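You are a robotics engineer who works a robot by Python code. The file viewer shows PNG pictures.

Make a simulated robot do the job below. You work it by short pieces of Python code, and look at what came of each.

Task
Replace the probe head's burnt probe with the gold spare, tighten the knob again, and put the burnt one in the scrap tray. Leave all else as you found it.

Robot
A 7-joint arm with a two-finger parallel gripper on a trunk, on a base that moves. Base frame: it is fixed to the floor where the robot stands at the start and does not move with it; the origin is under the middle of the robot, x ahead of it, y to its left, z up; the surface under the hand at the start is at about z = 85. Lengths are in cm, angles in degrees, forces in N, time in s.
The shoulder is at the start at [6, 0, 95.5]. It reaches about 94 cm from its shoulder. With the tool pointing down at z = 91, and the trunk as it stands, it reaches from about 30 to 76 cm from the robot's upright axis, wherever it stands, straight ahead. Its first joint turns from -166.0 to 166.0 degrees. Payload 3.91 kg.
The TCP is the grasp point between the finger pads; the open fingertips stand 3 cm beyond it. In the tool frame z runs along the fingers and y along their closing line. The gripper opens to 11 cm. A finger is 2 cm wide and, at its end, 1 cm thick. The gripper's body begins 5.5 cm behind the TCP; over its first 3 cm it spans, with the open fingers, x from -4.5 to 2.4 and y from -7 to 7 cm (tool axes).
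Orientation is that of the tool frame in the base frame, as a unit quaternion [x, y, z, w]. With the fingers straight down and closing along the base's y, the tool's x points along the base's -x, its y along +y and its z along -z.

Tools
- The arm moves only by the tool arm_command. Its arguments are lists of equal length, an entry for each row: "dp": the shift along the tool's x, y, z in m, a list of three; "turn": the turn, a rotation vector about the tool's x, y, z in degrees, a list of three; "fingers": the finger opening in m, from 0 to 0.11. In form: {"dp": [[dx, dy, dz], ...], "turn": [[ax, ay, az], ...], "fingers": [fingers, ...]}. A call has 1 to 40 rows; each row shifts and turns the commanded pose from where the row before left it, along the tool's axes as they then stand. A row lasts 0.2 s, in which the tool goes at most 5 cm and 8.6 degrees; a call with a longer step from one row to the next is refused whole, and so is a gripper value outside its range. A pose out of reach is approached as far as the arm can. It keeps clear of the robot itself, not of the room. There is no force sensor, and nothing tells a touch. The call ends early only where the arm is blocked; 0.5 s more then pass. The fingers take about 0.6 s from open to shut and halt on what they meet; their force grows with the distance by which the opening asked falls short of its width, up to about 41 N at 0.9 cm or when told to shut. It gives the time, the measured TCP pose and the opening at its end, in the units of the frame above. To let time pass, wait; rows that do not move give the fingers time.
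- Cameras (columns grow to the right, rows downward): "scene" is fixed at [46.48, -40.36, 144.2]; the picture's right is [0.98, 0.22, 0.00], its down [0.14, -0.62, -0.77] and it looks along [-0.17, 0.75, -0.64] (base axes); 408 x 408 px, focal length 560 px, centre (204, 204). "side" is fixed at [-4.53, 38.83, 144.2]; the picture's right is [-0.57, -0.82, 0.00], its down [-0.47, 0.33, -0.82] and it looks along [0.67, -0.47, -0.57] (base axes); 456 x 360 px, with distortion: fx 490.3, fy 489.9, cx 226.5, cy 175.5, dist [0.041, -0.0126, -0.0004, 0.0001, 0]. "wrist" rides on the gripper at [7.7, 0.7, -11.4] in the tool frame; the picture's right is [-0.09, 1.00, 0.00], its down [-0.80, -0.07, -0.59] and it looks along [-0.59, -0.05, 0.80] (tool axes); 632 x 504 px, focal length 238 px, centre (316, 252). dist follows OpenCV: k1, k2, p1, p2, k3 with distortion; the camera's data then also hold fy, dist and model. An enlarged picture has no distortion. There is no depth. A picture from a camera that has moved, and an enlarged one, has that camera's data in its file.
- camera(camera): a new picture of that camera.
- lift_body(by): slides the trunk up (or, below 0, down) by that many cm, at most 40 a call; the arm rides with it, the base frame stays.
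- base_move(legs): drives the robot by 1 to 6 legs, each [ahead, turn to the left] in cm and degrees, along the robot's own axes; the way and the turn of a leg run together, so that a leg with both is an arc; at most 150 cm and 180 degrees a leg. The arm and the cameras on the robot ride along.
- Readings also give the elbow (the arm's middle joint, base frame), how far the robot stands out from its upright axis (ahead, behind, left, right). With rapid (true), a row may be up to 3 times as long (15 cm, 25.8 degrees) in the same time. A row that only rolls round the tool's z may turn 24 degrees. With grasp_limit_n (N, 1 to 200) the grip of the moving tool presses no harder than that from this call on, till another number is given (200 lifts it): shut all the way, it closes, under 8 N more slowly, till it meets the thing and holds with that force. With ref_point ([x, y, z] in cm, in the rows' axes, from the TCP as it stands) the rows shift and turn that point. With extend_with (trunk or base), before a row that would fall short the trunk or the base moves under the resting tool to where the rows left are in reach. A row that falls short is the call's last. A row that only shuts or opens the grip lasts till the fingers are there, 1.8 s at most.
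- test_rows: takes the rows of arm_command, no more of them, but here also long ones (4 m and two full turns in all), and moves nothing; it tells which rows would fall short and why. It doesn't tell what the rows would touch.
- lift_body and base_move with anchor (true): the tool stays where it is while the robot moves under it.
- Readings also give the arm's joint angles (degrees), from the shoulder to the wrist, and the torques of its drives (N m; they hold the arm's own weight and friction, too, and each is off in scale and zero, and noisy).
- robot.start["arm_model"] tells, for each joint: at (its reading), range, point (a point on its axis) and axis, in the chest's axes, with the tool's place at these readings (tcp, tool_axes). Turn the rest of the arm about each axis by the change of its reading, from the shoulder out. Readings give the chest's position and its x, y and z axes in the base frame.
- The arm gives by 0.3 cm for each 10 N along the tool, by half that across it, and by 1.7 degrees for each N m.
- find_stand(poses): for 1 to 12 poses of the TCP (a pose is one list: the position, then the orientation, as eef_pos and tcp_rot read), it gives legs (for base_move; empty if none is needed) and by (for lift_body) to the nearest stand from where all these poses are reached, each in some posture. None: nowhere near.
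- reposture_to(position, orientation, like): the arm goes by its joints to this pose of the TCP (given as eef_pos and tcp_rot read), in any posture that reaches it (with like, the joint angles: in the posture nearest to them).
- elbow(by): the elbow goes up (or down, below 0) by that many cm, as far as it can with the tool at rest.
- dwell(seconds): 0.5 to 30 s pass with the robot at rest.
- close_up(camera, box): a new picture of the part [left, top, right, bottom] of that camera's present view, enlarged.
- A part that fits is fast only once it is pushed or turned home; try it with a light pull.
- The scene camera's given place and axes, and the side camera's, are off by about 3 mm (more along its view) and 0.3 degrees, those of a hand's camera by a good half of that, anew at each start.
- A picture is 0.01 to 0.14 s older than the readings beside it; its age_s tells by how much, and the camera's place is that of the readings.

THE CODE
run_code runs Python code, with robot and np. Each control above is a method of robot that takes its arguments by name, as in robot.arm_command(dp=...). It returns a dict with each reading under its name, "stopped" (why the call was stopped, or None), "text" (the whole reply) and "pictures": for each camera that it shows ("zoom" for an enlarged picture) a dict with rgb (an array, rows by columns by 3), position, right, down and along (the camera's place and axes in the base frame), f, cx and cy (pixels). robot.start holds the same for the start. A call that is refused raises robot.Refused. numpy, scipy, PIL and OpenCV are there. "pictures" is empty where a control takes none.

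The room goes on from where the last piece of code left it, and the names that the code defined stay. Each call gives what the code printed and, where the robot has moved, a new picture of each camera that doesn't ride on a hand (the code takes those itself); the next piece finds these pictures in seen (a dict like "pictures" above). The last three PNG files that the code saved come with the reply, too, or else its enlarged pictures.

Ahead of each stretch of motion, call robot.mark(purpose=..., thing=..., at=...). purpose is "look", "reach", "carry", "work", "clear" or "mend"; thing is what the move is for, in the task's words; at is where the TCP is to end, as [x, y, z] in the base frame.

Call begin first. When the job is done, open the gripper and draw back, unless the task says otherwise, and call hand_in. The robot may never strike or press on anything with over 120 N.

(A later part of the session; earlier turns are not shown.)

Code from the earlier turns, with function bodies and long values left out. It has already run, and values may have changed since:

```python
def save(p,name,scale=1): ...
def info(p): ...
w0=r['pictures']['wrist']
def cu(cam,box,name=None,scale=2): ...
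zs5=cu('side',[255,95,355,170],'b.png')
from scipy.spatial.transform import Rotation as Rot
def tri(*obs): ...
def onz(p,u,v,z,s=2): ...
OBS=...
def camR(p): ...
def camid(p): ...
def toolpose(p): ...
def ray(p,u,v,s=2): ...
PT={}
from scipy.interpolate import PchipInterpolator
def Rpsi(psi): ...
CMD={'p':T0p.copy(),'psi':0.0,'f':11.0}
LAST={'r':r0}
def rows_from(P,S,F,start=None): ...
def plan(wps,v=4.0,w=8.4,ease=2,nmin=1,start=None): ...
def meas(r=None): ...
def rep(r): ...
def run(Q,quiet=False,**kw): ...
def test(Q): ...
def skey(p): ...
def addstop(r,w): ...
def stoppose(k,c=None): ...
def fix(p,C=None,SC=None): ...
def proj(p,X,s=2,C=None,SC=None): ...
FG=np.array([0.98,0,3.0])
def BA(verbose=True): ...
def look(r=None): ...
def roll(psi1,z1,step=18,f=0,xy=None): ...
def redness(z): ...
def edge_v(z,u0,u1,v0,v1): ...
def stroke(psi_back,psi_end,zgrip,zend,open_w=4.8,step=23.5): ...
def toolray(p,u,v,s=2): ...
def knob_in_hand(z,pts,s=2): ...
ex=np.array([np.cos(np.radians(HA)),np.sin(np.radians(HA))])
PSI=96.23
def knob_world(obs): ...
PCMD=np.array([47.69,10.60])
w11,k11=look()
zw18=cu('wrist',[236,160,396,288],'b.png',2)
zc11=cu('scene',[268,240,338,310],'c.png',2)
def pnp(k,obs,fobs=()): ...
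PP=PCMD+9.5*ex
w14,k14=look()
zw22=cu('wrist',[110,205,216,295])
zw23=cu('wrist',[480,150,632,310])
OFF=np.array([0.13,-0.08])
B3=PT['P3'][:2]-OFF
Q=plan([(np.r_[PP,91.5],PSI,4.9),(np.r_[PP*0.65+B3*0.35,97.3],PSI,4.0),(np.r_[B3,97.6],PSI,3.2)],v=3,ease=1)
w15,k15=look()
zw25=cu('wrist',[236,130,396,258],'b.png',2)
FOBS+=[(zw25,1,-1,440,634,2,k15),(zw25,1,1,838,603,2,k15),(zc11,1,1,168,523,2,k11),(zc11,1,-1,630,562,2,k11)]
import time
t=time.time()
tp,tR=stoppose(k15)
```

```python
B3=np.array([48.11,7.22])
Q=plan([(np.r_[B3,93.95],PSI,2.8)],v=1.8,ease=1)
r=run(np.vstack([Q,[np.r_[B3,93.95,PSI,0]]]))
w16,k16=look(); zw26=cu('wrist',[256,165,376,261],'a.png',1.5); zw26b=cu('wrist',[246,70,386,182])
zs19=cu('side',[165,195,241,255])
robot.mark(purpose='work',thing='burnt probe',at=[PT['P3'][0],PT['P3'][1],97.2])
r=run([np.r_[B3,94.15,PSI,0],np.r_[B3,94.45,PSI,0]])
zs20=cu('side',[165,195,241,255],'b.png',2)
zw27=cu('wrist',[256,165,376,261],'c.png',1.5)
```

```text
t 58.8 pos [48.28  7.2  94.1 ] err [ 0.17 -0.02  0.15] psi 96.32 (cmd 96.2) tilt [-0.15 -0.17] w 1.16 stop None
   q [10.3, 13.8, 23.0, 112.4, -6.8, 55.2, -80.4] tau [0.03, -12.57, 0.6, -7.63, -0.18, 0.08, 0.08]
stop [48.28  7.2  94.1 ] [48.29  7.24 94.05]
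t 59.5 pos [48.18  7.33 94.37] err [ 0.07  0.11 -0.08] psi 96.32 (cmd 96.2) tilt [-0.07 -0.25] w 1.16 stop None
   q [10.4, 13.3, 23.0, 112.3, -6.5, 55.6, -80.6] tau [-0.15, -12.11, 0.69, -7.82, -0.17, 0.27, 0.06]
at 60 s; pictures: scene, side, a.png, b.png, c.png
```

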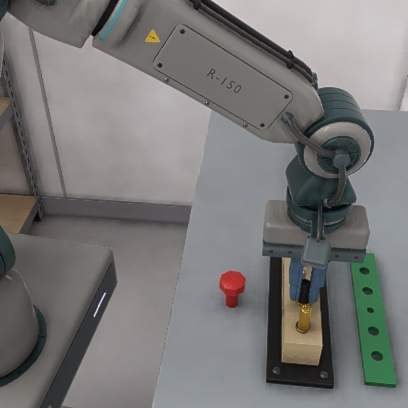

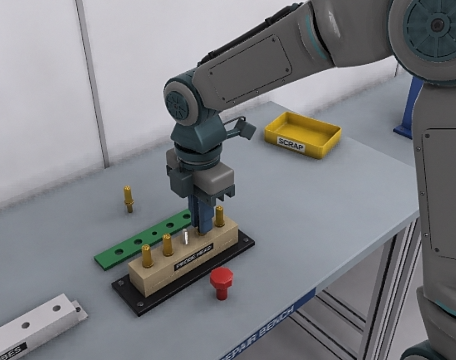

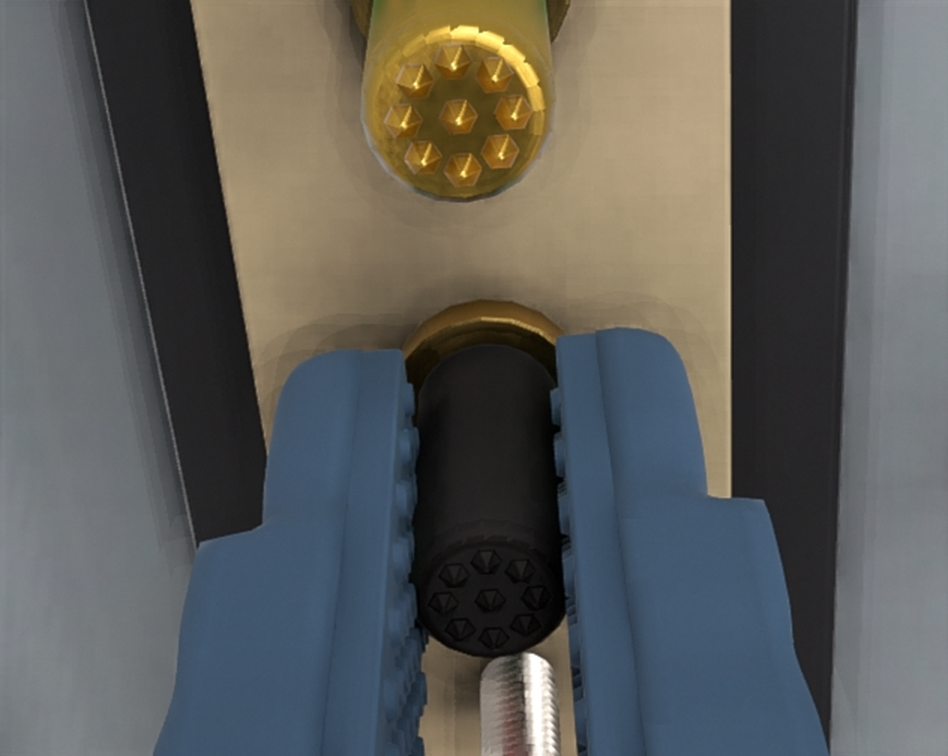

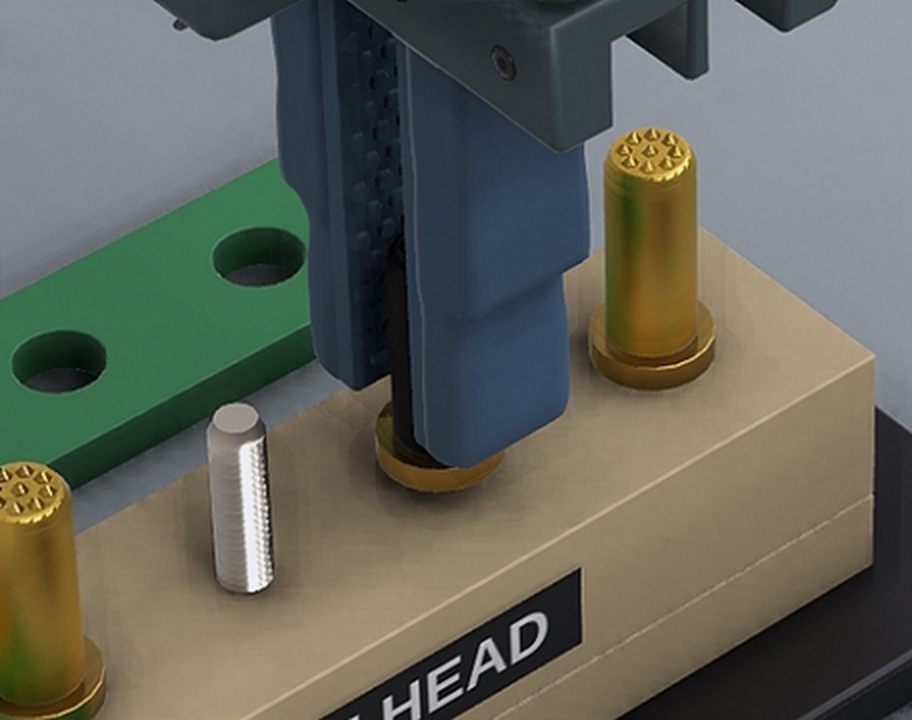

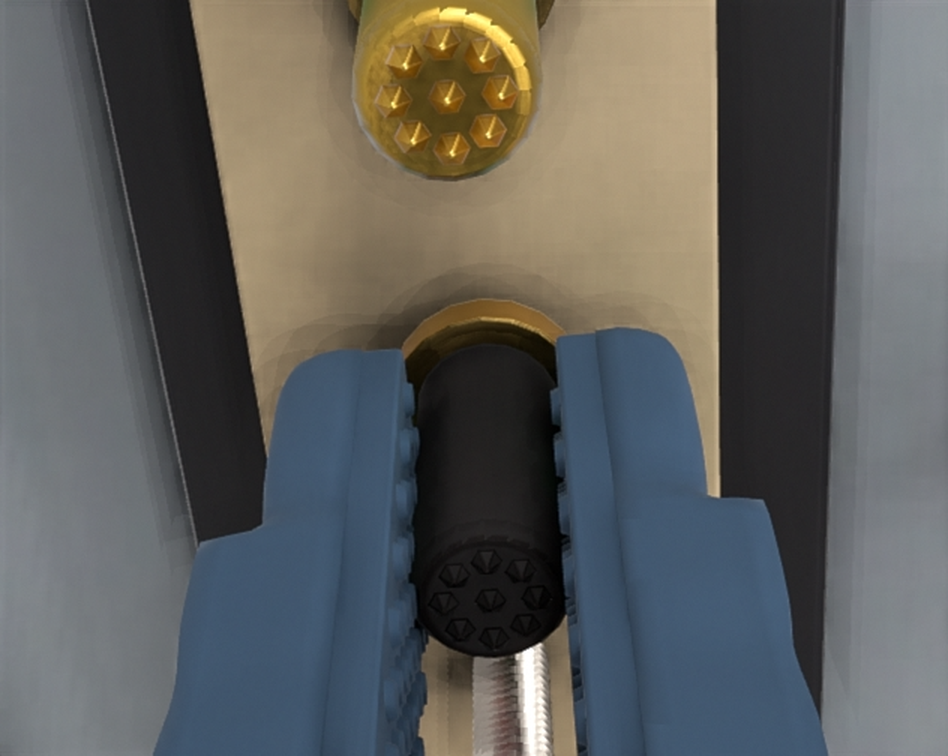

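```python
CMD['th']=0.0
def Rfull(psi,th): return Rpsi(psi)@Rot.from_euler('y',th,degrees=True).as_matrix()
def rows6(Q):
    p=CMD['p'].copy(); R=Rfull(CMD['psi'],CMD['th']); dp=[];tn=[];F=[]
    for q in Q:
        R2=Rfull(q[3],q[5]); dp.append([float(x) for x in R.T@(q[:3]-p)/100]); tn.append([float(x) for x in Rot.from_matrix(R.T@R2).as_rotvec(degrees=True)]); F.append(float(np.clip(q[4]/100,0,.11))); p=q[:3]; R=R2
    return dict(dp=dp,turn=tn,fingers=F)
def plan6(wps,v=4.0,w=7.5,ease=2):
    W=np.array([np.r_[CMD['p'],CMD['psi'],CMD['f'],CMD['th']]]+[np.r_[a,b,c,d] for a,b,c,d in wps],float)
    def cost(D): 
        d=np.diff(D,axis=0); return np.maximum(np.maximum(np.linalg.norm(d[:,:3],axis=1)/v,np.hypot(d[:,3],d[:,5])/w),1e-7)
    t=np.r_[0,np.cumsum(cost(W))]; f=PchipInterpolator(t,W,axis=0); tt=np.linspace(0,t[-1],600); c=np.r_[0,np.cumsum(cost(f(tt)))]
    n=1
    while True:
        sp=np.array([min(1,(i+1)/(ease+1),(n-i)/(ease+1)) for i in range(n)])
        if c[-1]/sp.sum()*sp.max()<=1.0: break
        n+=1
    Q=f(np.interp(np.cumsum(sp)/sp.sum()*c[-1],c,tt)); Q[-1]=W[-1]; return Q
def run6(Q,**kw):
    Q=np.array(Q,float); r=robot.arm_command(**rows6(Q),**kw); LAST['r']=r
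    CMD.update(p=Q[-1,:3].copy(),psi=Q[-1,3],f=Q[-1,4],th=Q[-1,5]); rep(r)
    if r['stopped']: print(r['text'])
    return r
tp,tR=pnp(k16,[(zw26,'P4',458,117,1.5),(zw26,'P3',490,601,1.5)]); print('burnt in hand',tR.T@(PT['P3']-tp))
u=np.array([0.342,-0.94,0]); th=45
tip=np.array([67.3,-36.25,85.8]); TT=tip-6.35*(u*np.sin(np.radians(th))-np.array([0,0,1])*np.cos(np.radians(th))); print(TT)
Q=np.vstack([[np.r_[B3,95.3,PSI,0,0]],[np.r_[B3,96.6,PSI,0,0]]])
st=dict(CMD); CMD['p']=np.r_[B3,96.6]
Q=np.vstack([Q,plan6([(np.r_[B3,99.3],PSI,0,0),(np.r_[B3+[1.5,-3],101.8],PSI+1,0,3),(np.r_[TT[:2]+[-3,6],97.5],108,0,38),(np.r_[TT[:2],92.5],110,0,45),(TT,110,0,45)],v=4,ease=1)])
CMD.update(st); print(Q); print(robot.test_rows(**rows6(Q))['text'])
```

```text
true [48.22  7.14 94.04] minus cmd [ 0.11 -0.08  0.09] psi 96.55 tilt [-0.11 -0.24] res [-2.25  0.08  2.52 -0.26]
burnt in hand [-0.01  0.03  0.57]
[ 65.76 -32.03  90.29]
[[ 48.11   7.22  95.3   96.23   0.     0.  ]
 [ 48.11   7.22  96.6   96.23   0.     0.  ]
 [ 48.11   7.22  98.58  96.23   0.     0.  ]
 [ 49.1    5.26 101.5   96.88   0.     1.94]
 [ 50.77   1.72 101.76  98.09   0.     5.67]
 [ 52.38  -1.89 101.58  99.37   0.     9.68]
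 [ 53.93  -5.52 101.29 100.67   0.    13.83]
 [ 55.46  -9.15 100.89 101.98   0.    18.06]
 [ 56.98 -12.78 100.39 103.29   0.    22.33]
 [ 58.49 -16.38  99.79 104.6    0.    26.61]
 [ 60.03 -19.96  99.08 105.88   0.    30.86]
 [ 61.59 -23.5   98.23 107.13   0.    35.04]
 [ 63.21 -26.95  97.16 108.31   0.    39.07]
 [ 64.78 -30.1   95.38 109.36   0.    42.75]
 [ 65.76 -32.03  92.27 110.     0.    45.  ]
 [ 65.76 -32.03  90.29 110.     0.    45.  ]]
every row is in reach
at 60 s; pictures: scene, side
```

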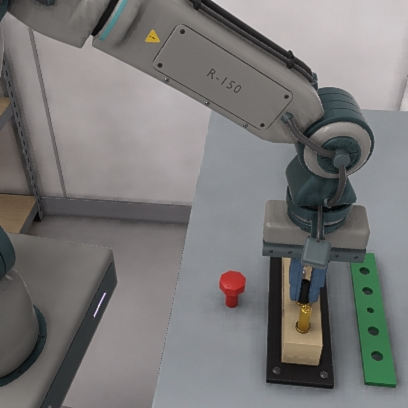

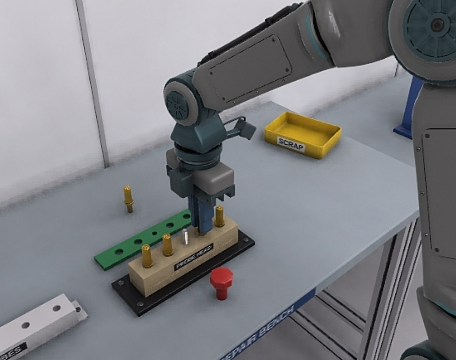

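```python
Q=np.vstack([Q[:-1],[np.r_[TT+[0,0,0.7],110,0,45]],Q[-1:]])
robot.mark(purpose='carry',thing='burnt probe',at=[float(x) for x in TT])
r=run6(Q)
w17=robot.camera(camera='wrist')['pictures']['wrist']; save(w17,'a.png',1.5)
zs21=cu('side',[255,85,355,170],'b.png',2)
zc14=cu('scene',[268,265,338,335],'c.png',2)
zs22=cu('side',[165,195,241,255])
```

```text
t 63.4 pos [ 65.99 -32.03  90.29] err [ 0.23 -0.   -0.  ] psi 110.05 (cmd 110.0) tilt [ 13.52 -38.07] w 1.16 stop None
   q [17.3, 40.2, -1.7, 85.4, -58.7, 39.2, -85.9] tau [0.2, -22.06, -0.99, -8.13, -0.62, 0.35, 0.02]
at 63 s; pictures: scene, side, a.png, b.png, c.png
```

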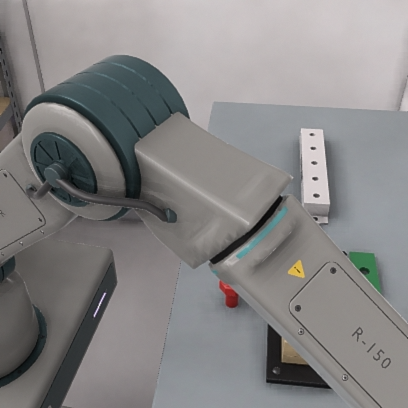

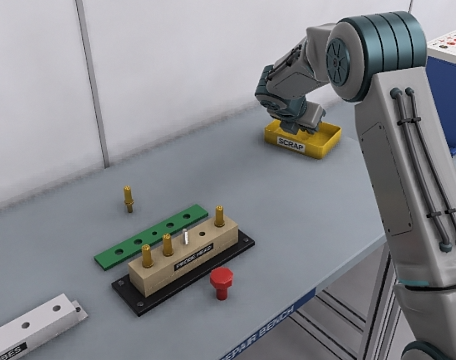

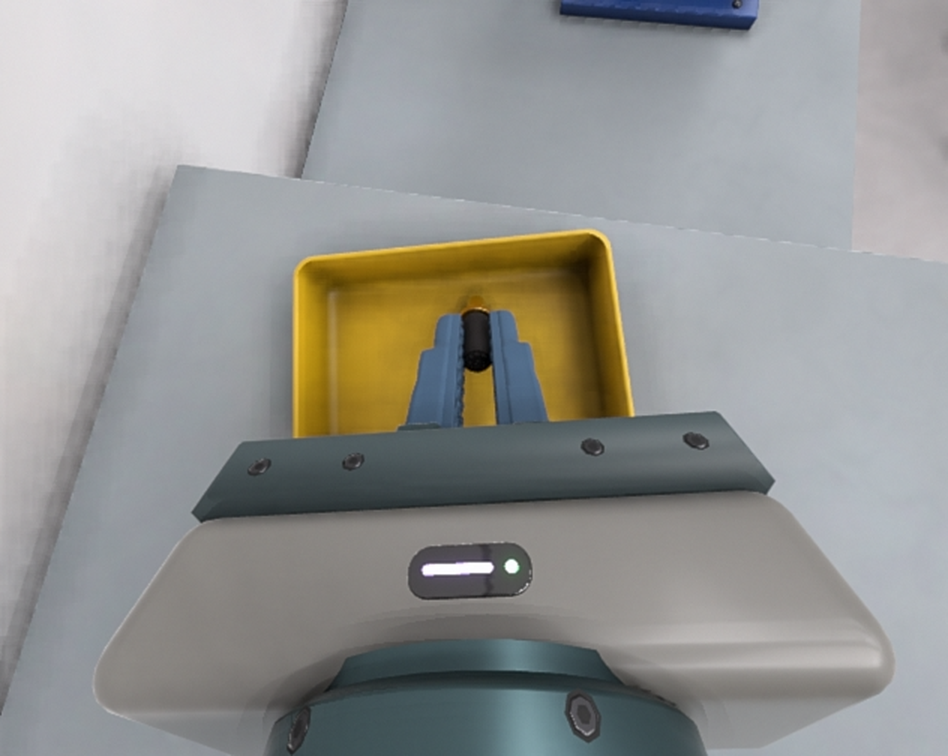

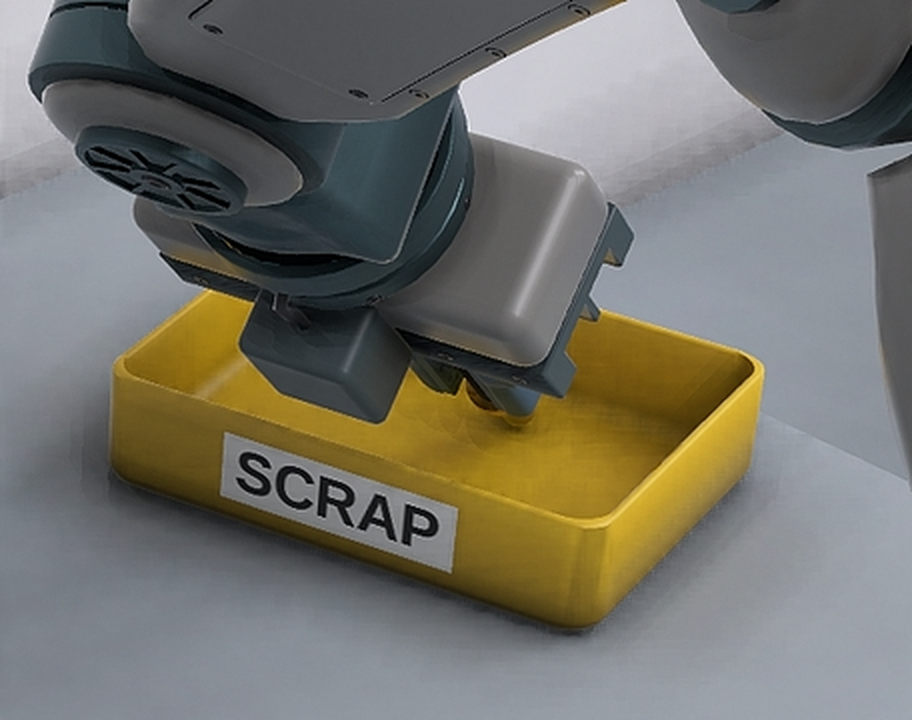

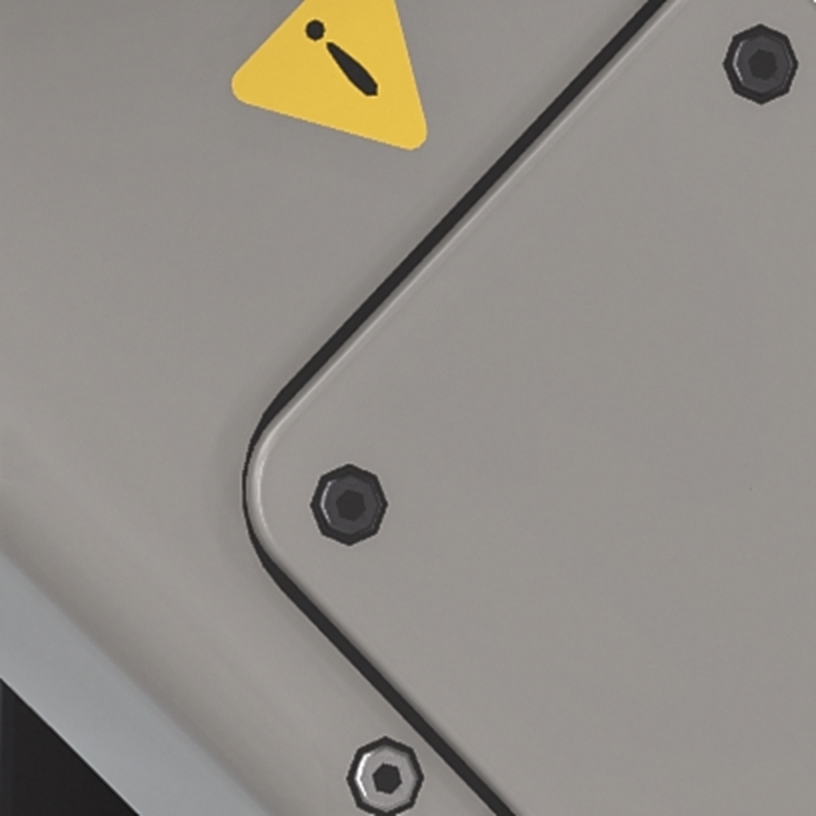

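```python
robot.mark(purpose='clear',thing='burnt probe',at=[65.8,-30,95])
r=run6([np.r_[TT,110,3.6,45]])
w18=robot.camera(camera='wrist')['pictures']['wrist']; zw28=cu('wrist',[216,150,416,310],'a.png',1.5)
SPC=PT['SP'][:2]-np.array([0.14,-0.05])
Q=plan6([(np.r_[TT[:2]+[0,2],95.0],109,3.6,40),(np.r_[66,-10,99],102,3.6,15),(np.r_[SPC+[0,-2.5],96.8],PSI,3.6,0),(np.r_[SPC,95.0],PSI,3.6,0)],v=4.2,ease=1); print(Q)
robot.mark(purpose='reach',thing='gold spare',at=[66.15,12.09,91.25])
r=run6(Q)
w19,k19=look()
zw29=cu('wrist',[256,150,376,246],'b.png',1.5)
zs23=cu('side',[255,95,355,170],'c.png',2)
```

```text
t 63.9 pos [ 66.   -32.03  90.29] err [ 0.24 -0.   -0.  ] psi 110.05 (cmd 110.0) tilt [ 13.52 -38.07] w 3.55 stop None
   q [17.3, 40.2, -1.7, 85.4, -58.7, 39.2, -85.9] tau [0.11, -21.58, -1.01, -7.85, -0.67, 0.27, 0.09]
[[ 65.76 -31.48  92.24 109.69   3.6   43.35]
 [ 65.77 -29.26  95.48 108.66   3.6   38.53]
 [ 65.81 -25.49  96.96 107.21   3.6   32.7 ]
 [ 65.87 -21.54  97.89 105.81   3.6   27.56]
 [ 65.93 -17.52  98.51 104.45   3.6   22.84]
 [ 65.98 -13.48  98.89 103.12   3.6   18.47]
 [ 66.    -9.42  99.   101.81   3.6   14.45]
 [ 66.    -5.36  98.88 100.36   3.6   10.42]
 [ 66.01  -1.31  98.6   98.84   3.6    6.47]
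 [ 66.01   2.72  98.13  97.48   3.6    3.04]
 [ 66.01   6.73  97.46  96.5    3.6    0.65]
 [ 66.01  10.59  96.32  96.23   3.6    0.  ]
 [ 66.01  12.14  95.    96.23   3.6    0.  ]]
t 67.2 pos [65.94 11.92 94.82] err [-0.07 -0.22 -0.18] psi 96.00 (cmd 96.2) tilt [-0.09  0.08] w 3.55 stop None
   q [1.8, 40.4, 23.1, 69.7, -15.4, 73.0, -75.2] tau [0.54, -22.01, 2.16, -7.73, -0.09, 0.12, 0.02]
stop [65.94 11.92 94.82] [65.84 11.88 94.76]
at 67 s; pictures: scene, side, a.png, b.png, c.png
```

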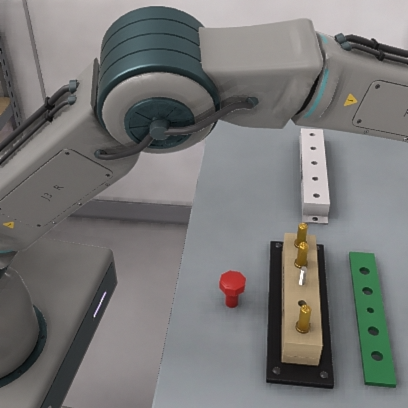

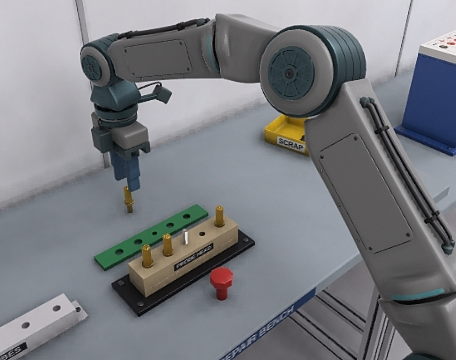

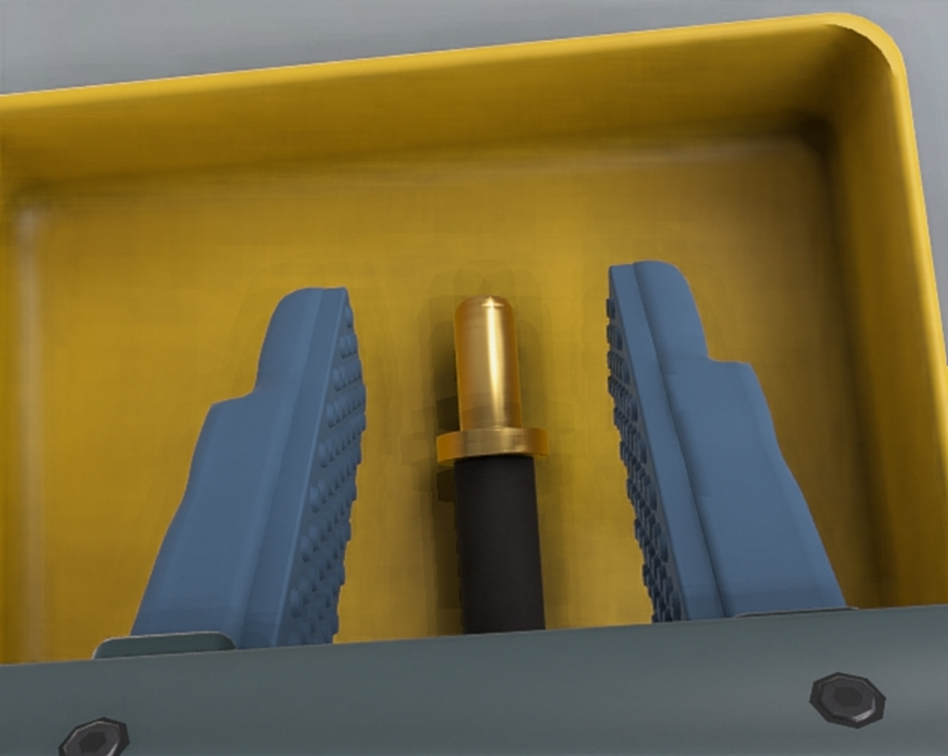

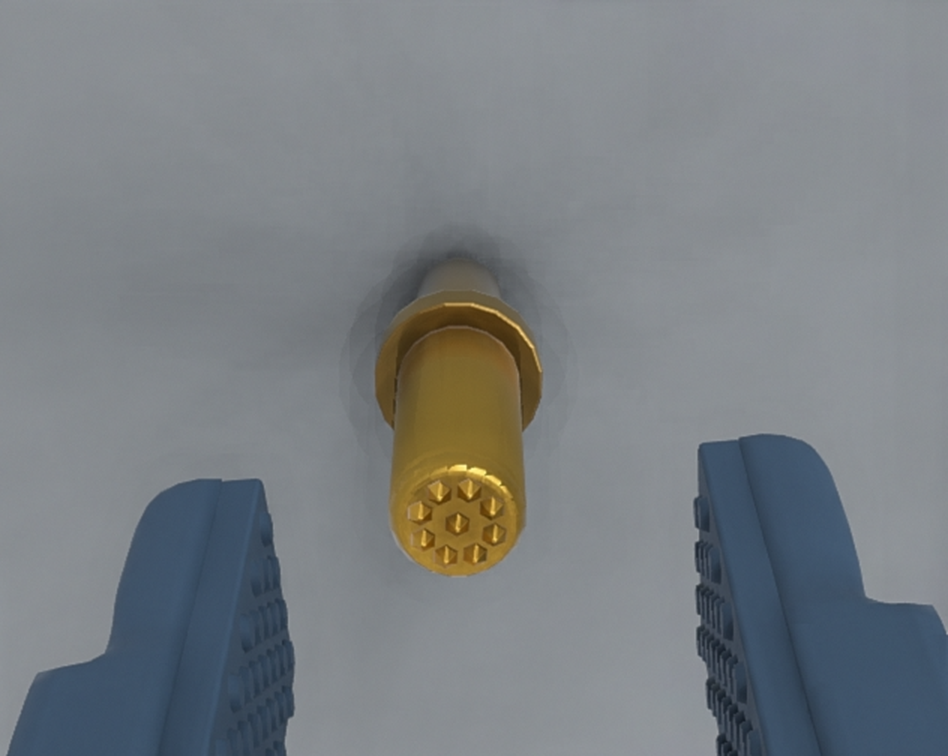

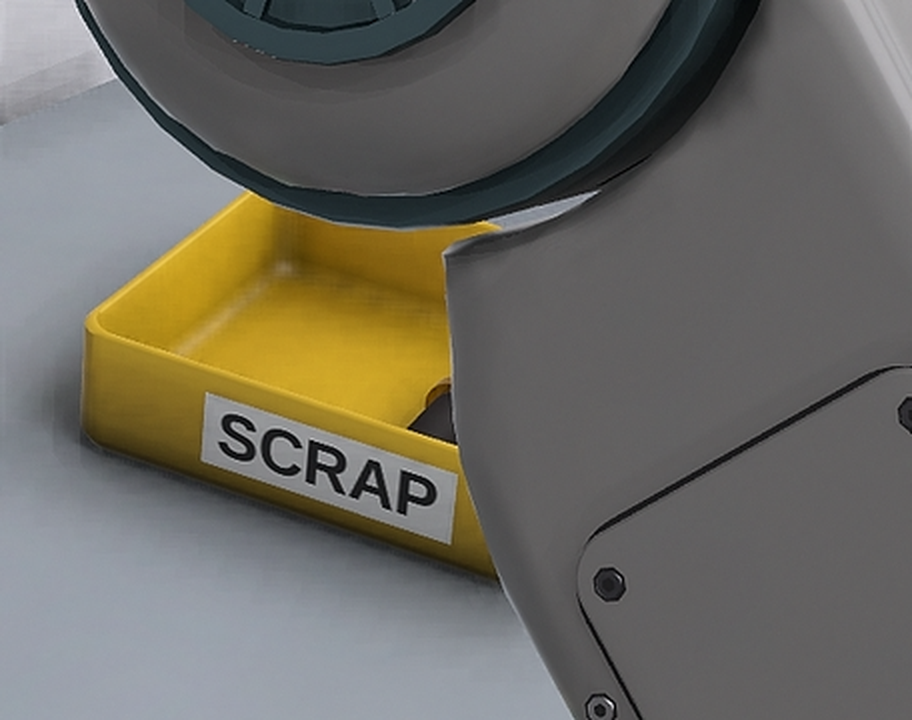

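```python
zs24=cu('side',[90,160,166,220],'a.png',2)
zc15=cu('scene',[268,265,338,335],'b.png',2)
save(zs22,'c.png',2)
tp,tR=pnp(k19,[(zw29,'SP',457,523,1.5)]); print(tR.T@(PT['SP']-tp))
for sx in (-1,1):
    for sy in (-1,1): print(sx,sy,proj(zs24,tp+tR@np.array([sx*FG[0],sy*(3.55/2+FG[1]),3])))
```

```text
true [65.87 11.89 94.79] minus cmd [-0.14 -0.25 -0.21] psi 96.08 tilt [-0.15 -0.01] res [ 0.04 -0.01]
[-0.16 -0.31  4.11]
-1 -1 [334.  247.3]
-1 1 [461.58 355.03]
1 -1 [444.96 199.23]
1 1 [573.89 304.43]
at 67 s; pictures: a.png, b.png, c.png
```

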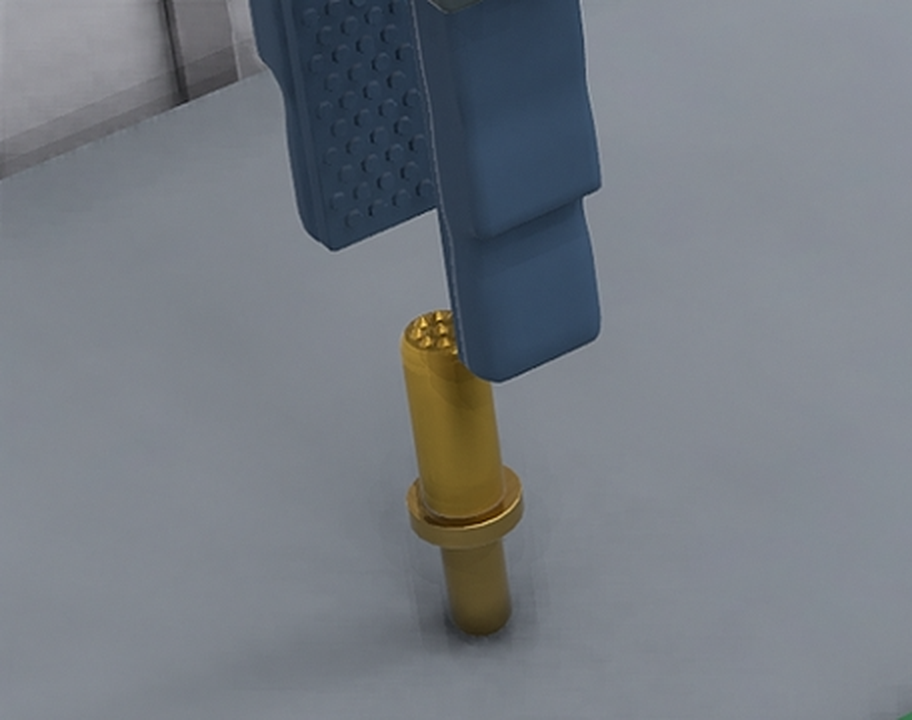

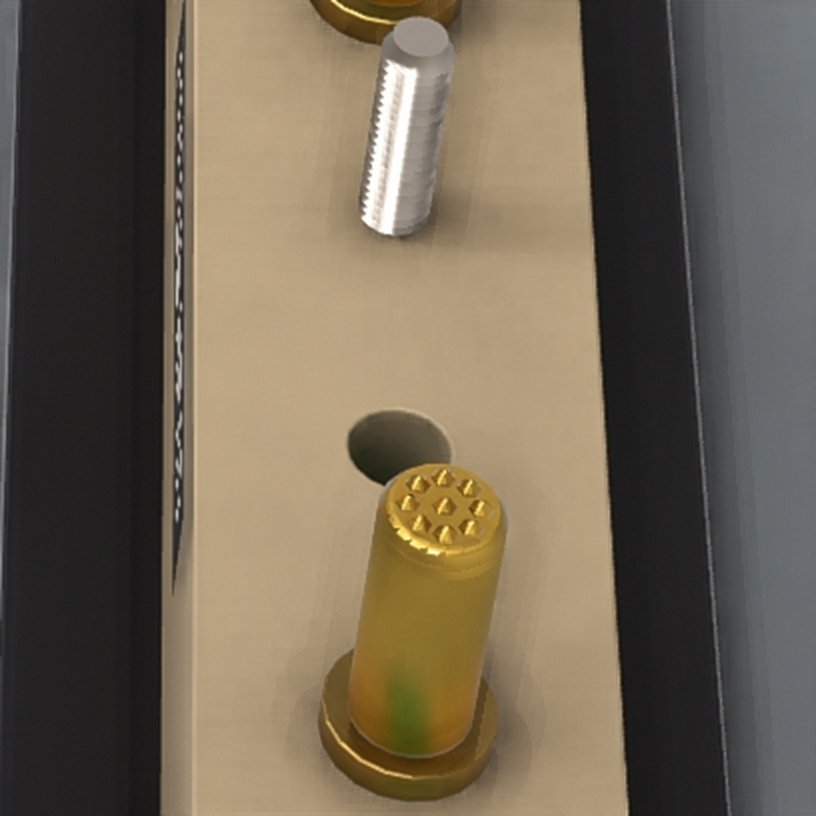

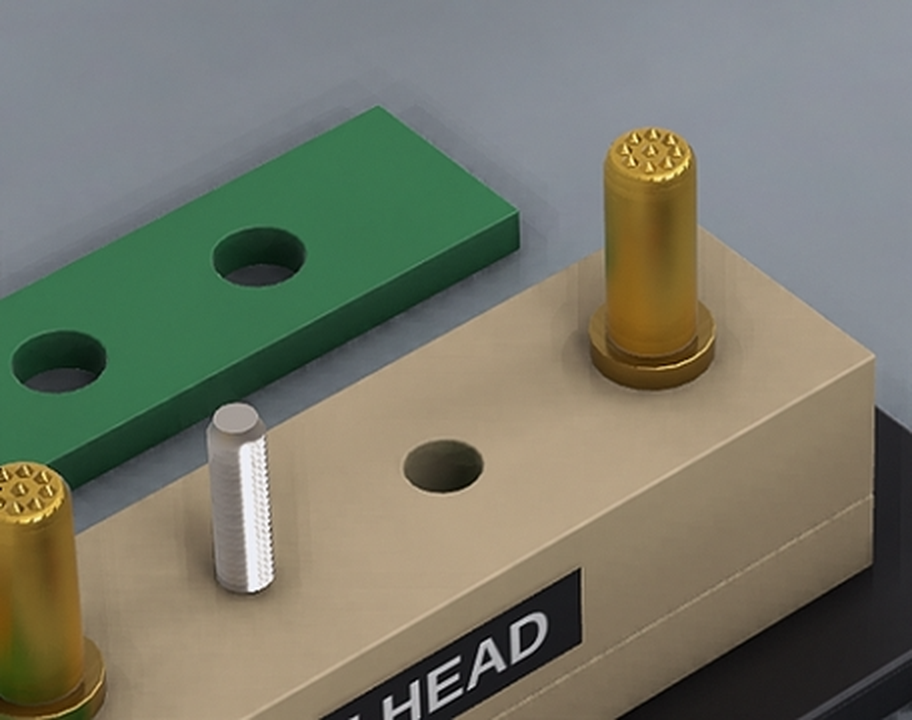

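```python
print('socket',tri((zc15,400,448),(zs22,444,466)), onz(zc15,348,443,89.87),onz(zc15,452,453,89.87))
SOCK=tri((zc15,400,448),(zs22,444,466))[0]
SPC=np.array([66.29,12.34])
r=run6([np.r_[66.2,12.28,94.2,PSI,3.4,0],np.r_[SPC,92.9,PSI,3.1,0],np.r_[SPC,91.9,PSI,2.8,0],np.r_[SPC,91.45,PSI,2.6,0]])
w20,k20=look()
zw30=cu('wrist',[256,165,376,261],'a.png',1.5)
zs25=cu('side',[90,160,166,220],'b.png',2)
```

```text
socket (array([48.17,  7.14, 89.91]), array([0.01, 0.01])) [47.63  7.13 89.87] [48.73  7.23 89.87]
t 68.5 pos [66.41 11.95 91.4 ] err [ 0.12 -0.39 -0.05] psi 96.16 (cmd 96.2) tilt [-0.16 -0.01] w 2.85 stop None
   q [1.6, 42.7, 22.5, 71.2, -16.2, 69.2, -74.8] tau [0.3, -22.53, 2.09, -8.1, -0.13, 0.2, 0.07]
stop [66.41 11.95 91.4 ] [66.36 12.03 91.28]
at 68 s; pictures: scene, side, a.png, b.png
```

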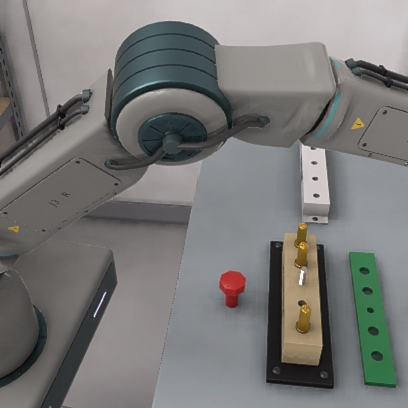

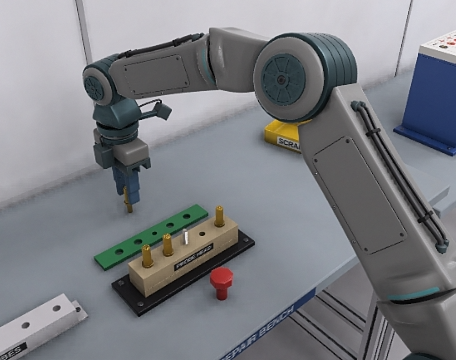

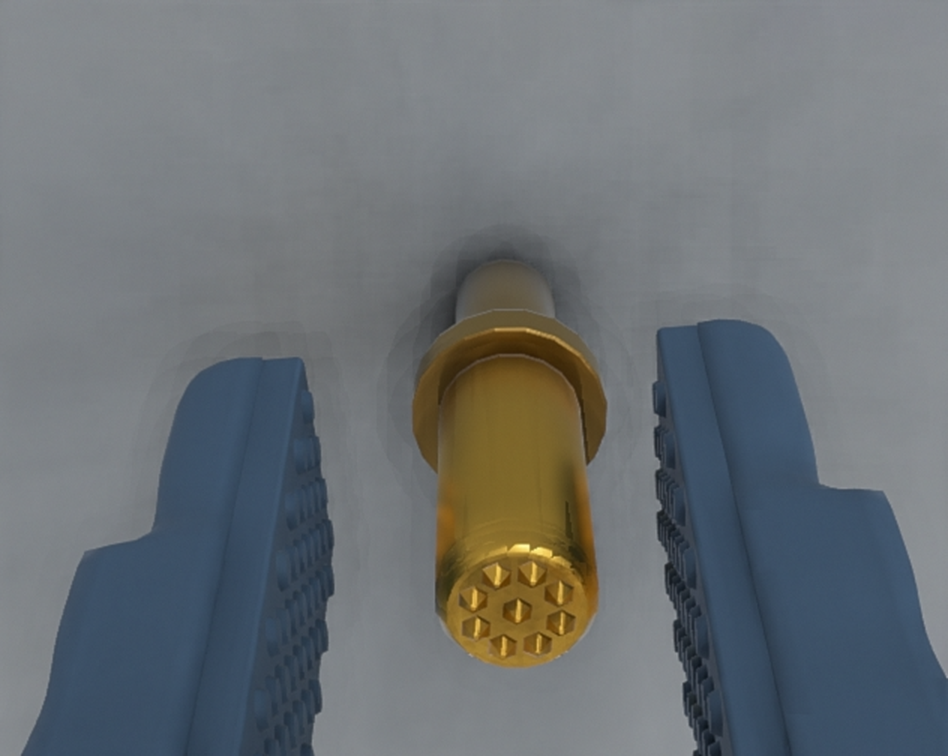

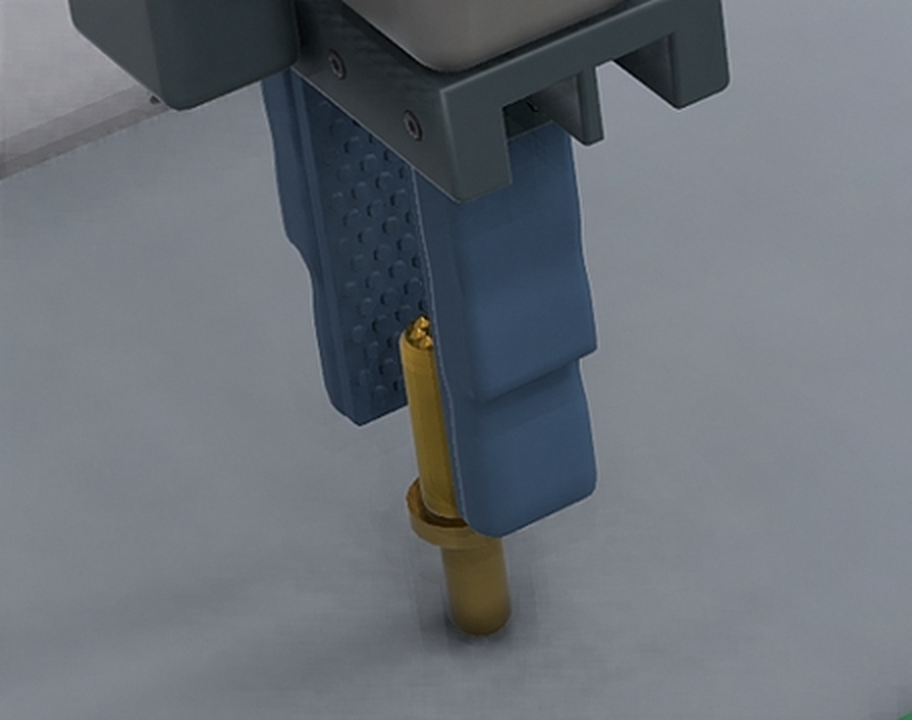

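```python
tp,tR=pnp(k20,[(zw30,'SP',517,612,1.5)],[(zs25,-1,-1,360,428)]); print(tR.T@(PT['SP']-tp))
SPC=SPC+(PT['SP']-tp)[:2]*[1,0.7]; print(SPC)
r=run6([np.r_[SPC,91.40,PSI,2.2,0],np.r_[SPC,91.40,PSI,1.8,0],np.r_[SPC,91.40,PSI,0,0]])
w21,k21=look()
zw31=cu('wrist',[256,165,376,261],'a.png',1.5)
zs26=cu('side',[90,160,166,220],'b.png',2)
```

```text
true [66.35 11.96 91.27] minus cmd [ 0.06 -0.38 -0.18] psi 96.04 tilt [-0.24 -0.06] res [-0.25  0.21 -1.02 -0.77]
[-0.15  0.18  0.59]
[66.09 12.43]
t 69.6 pos [66.17 12.21 91.37] err [ 0.08 -0.22 -0.03] psi 96.16 (cmd 96.2) tilt [-0.08 -0.09] w 1.16 stop None
   q [1.4, 42.4, 22.6, 71.7, -16.2, 69.0, -74.5] tau [-0.05, -21.56, 1.9, -7.83, -0.12, 0.2, 0.07]
stop [66.17 12.21 91.37] [66.24 12.26 91.39]
at 70 s; pictures: scene, side, a.png, b.png
```

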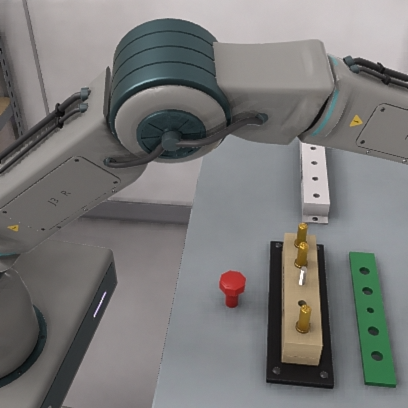

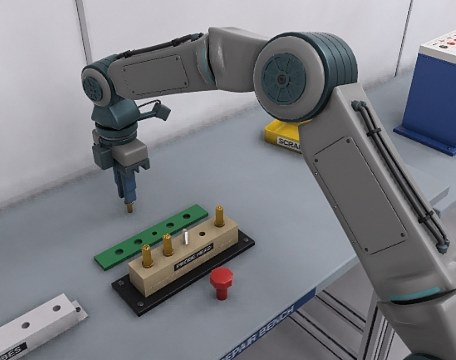

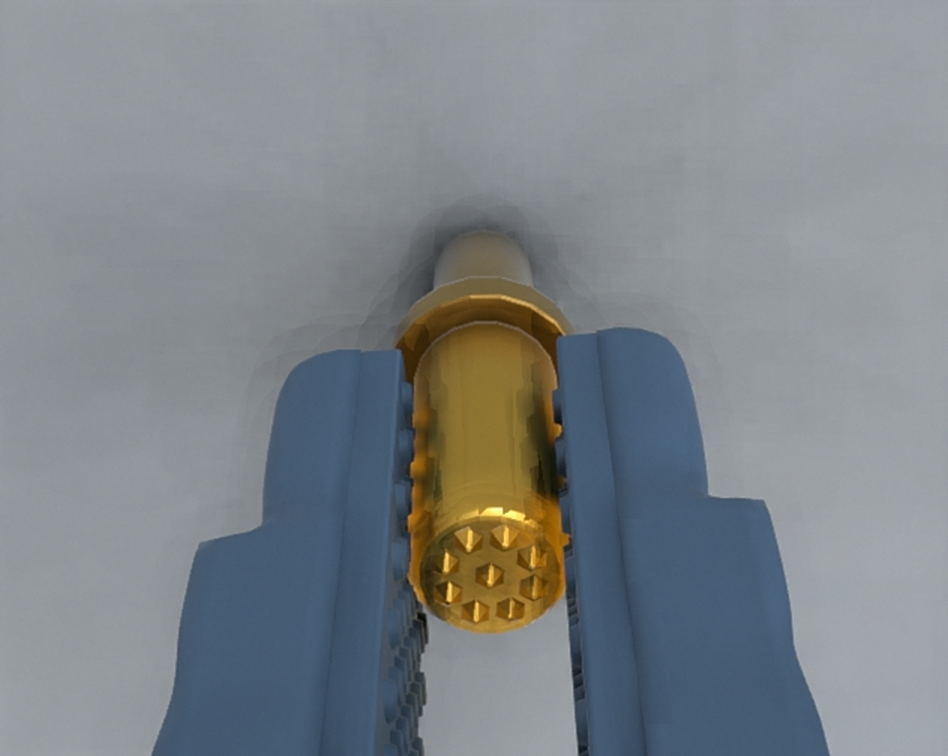

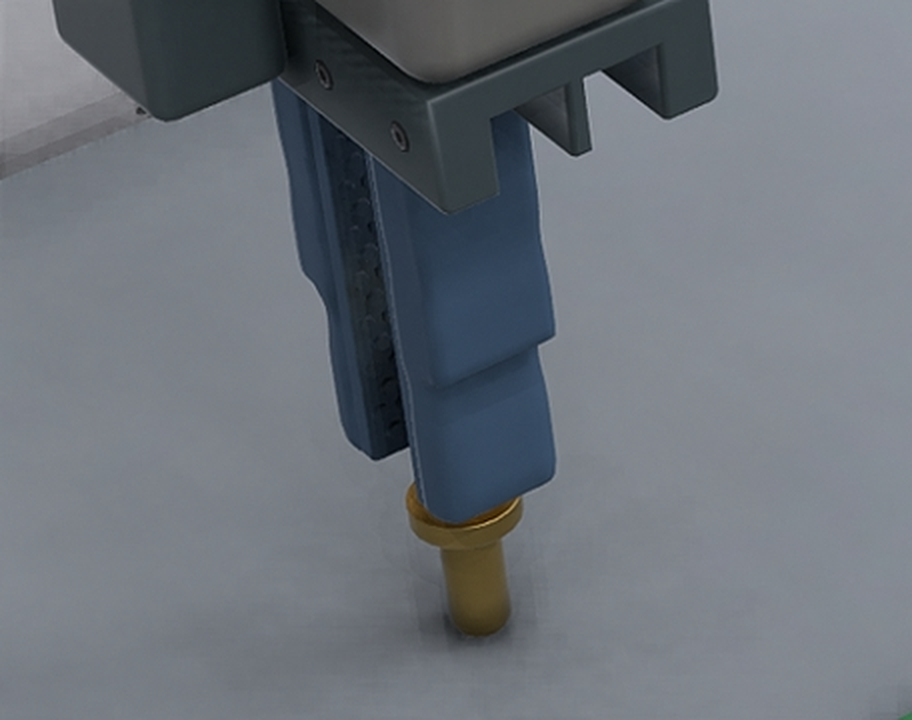

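```python
tp,tR=pnp(k21,[(zw31,'SP',489,575,1.5)]); print(tR.T@(PT['SP']-tp))
B4=np.array([48.10,7.42])
robot.mark(purpose='carry',thing='gold spare',at=[48.2,7.27,94.1])
Q=plan6([(np.r_[SPC,93.2],PSI,0,0),(np.r_[0.5*(SPC+B4),99.0],PSI,0,0),(np.r_[B4+[0.5,0.05],98.6],PSI,0,0),(np.r_[B4,97.6],PSI,0,0)],v=3.3,ease=1)
Q=np.vstack([Q,[np.r_[B4,96.85,PSI,0,0]]]); print(Q)
r=run6(Q)
w22,k22=look()
zw32=cu('wrist',[256,125,376,261],'a.png',2)
zs27=cu('side',[165,195,241,255],'b.png',2)
zc16=cu('scene',[268,260,338,330],'c.png',2)
```

```text
true [66.14 12.23 91.38] minus cmd [ 0.05 -0.2  -0.02] psi 96.13 tilt [-0.28 -0.09] res [ 0.16 -0.01]
[ 0.14 -0.    0.7 ]
[[66.09 12.43 92.87 96.23  0.    0.  ]
 [64.96 12.12 95.46 96.23  0.    0.  ]
 [62.69 11.49 97.2  96.23  0.    0.  ]
 [60.11 10.77 98.39 96.23  0.    0.  ]
 [57.35 10.   98.99 96.23  0.    0.  ]
 [54.54  9.14 98.98 96.23  0.    0.  ]
 [51.74  8.26 98.89 96.23  0.    0.  ]
 [48.92  7.52 98.66 96.23  0.    0.  ]
 [48.1   7.42 97.6  96.23  0.    0.  ]
 [48.1   7.42 96.85 96.23  0.    0.  ]]
t 72.0 pos [48.13  7.28 97.07] err [ 0.03 -0.14  0.22] psi 96.16 (cmd 96.2) tilt [-0.16 -0.01] w 1.16 stop None
   q [12.8, 11.6, 25.7, 110.0, -5.8, 59.8, -80.7] tau [0.39, -11.92, 0.26, -8.22, -0.18, 0.23, 0.02]
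stop [48.13  7.28 97.07] [48.11  7.15 97.1 ]
at 72 s; pictures: scene, side, a.png, b.png, c.png
```

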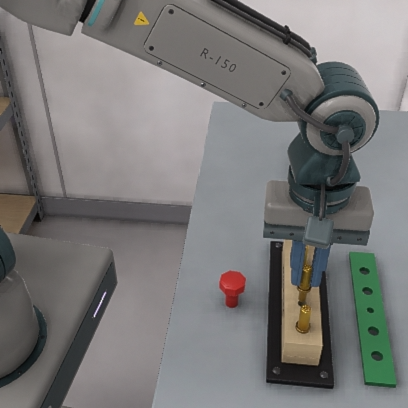

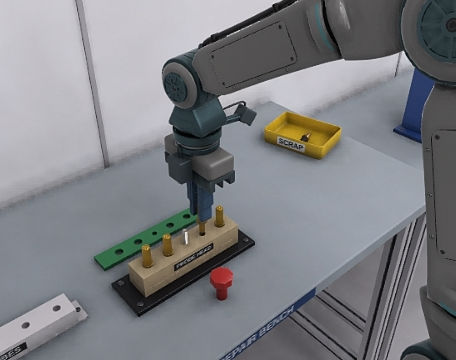

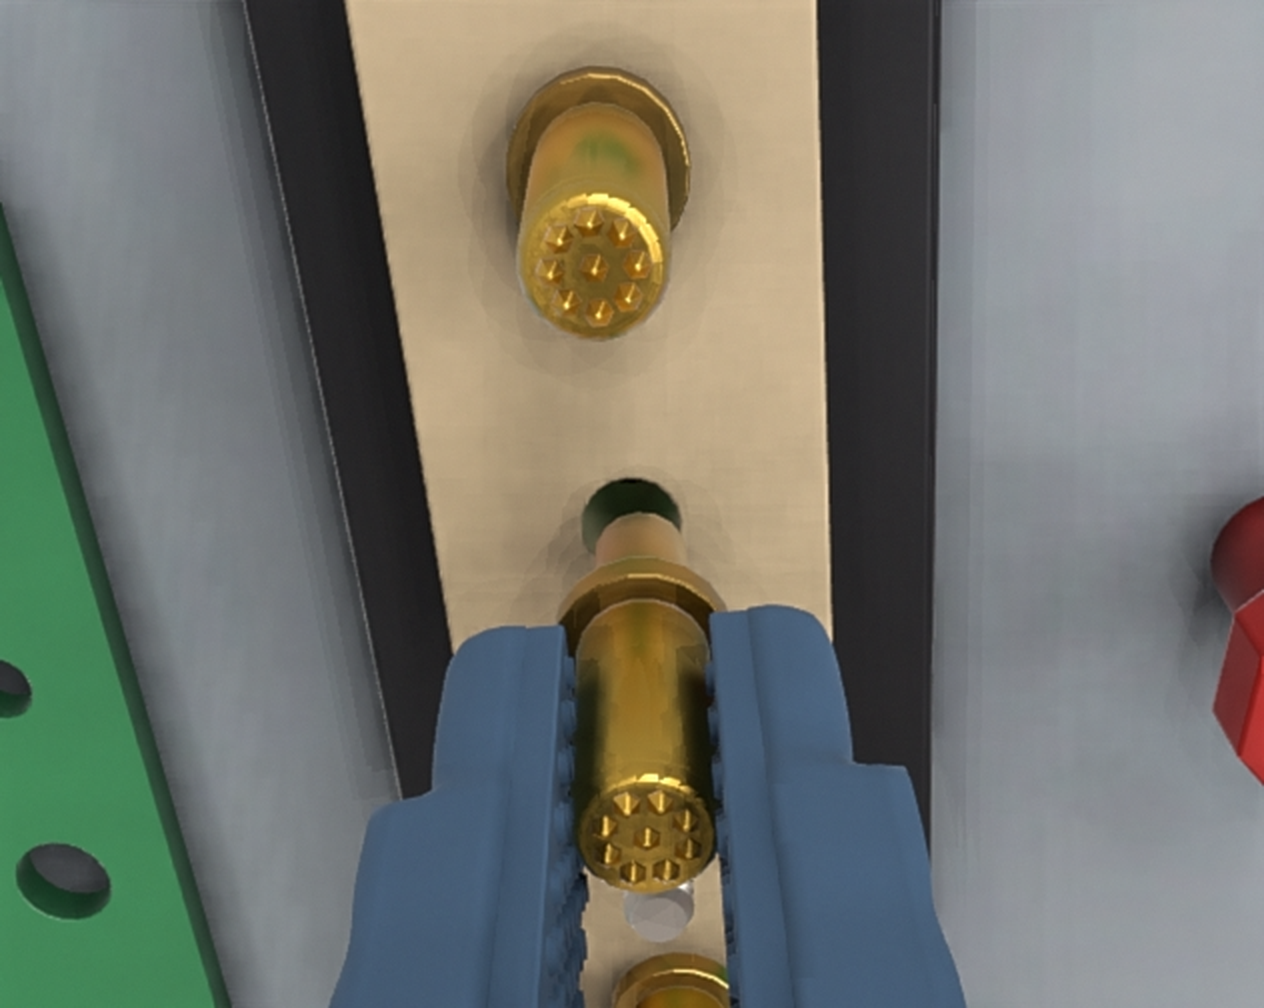

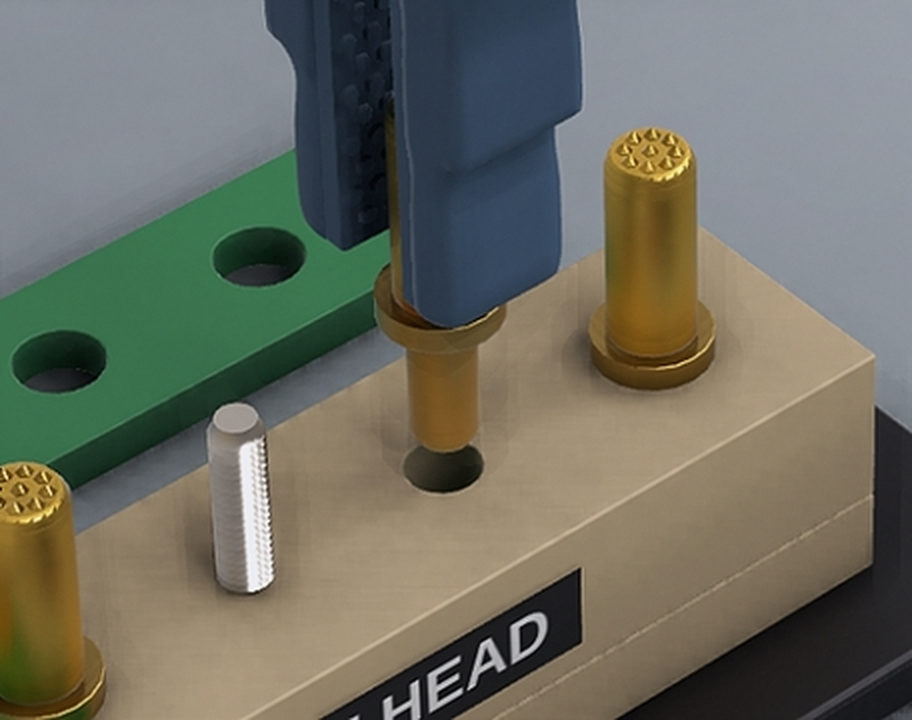

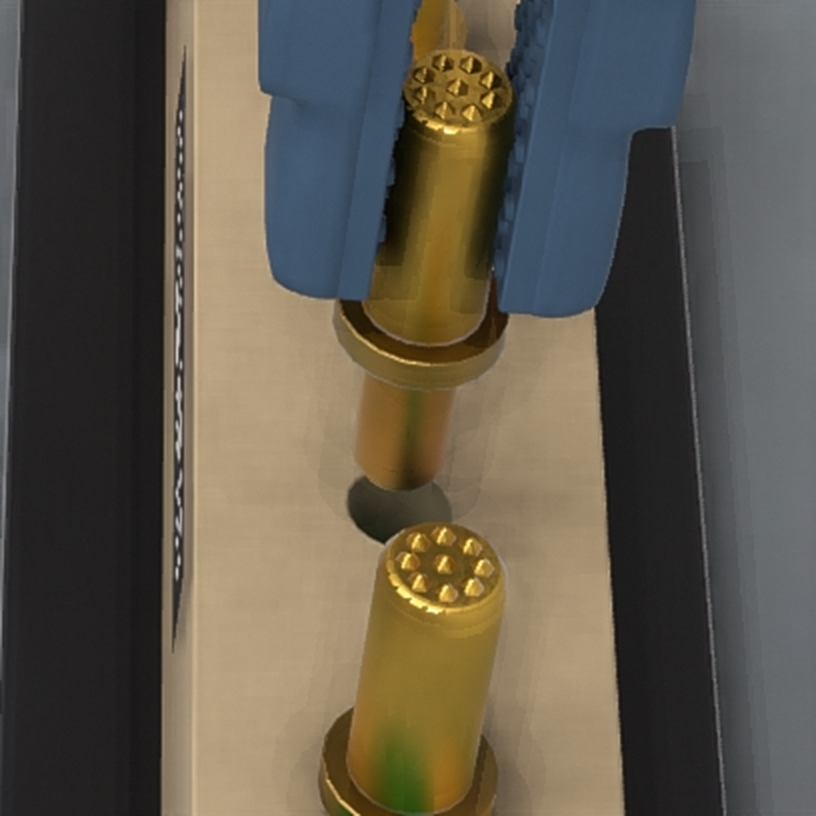

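```python
tp,tR=pnp(k22,[(zw32,'P4',595,267),(zw32,'S',660,919)],[(zs27,-1,-1,344,251)])
print('tip by hand',tp+tR@np.array([0.14,0,6.48]),'tip by cams',tri((zc16,401,456),(zs27,444,427)),'top',tri((zc16,458,88),(zw32,647,837)),'socket',SOCK)
```

```text
true [48.09  7.26 97.01] minus cmd [-0.01 -0.16  0.16] psi 96.07 tilt [-0.3  -0.03] res [-0.64  0.47  0.62 -0.4  -0.42 -0.32]
tip by hand [48.07  7.11 90.53] tip by cams (array([48.1 ,  7.16, 90.69]), array([0.01, 0.01])) top (array([48.09,  7.02, 96.46]), array([0.01, 0.01])) socket [48.17  7.14 89.91]
at 72 s; pictures: none, as the robot has not moved
```

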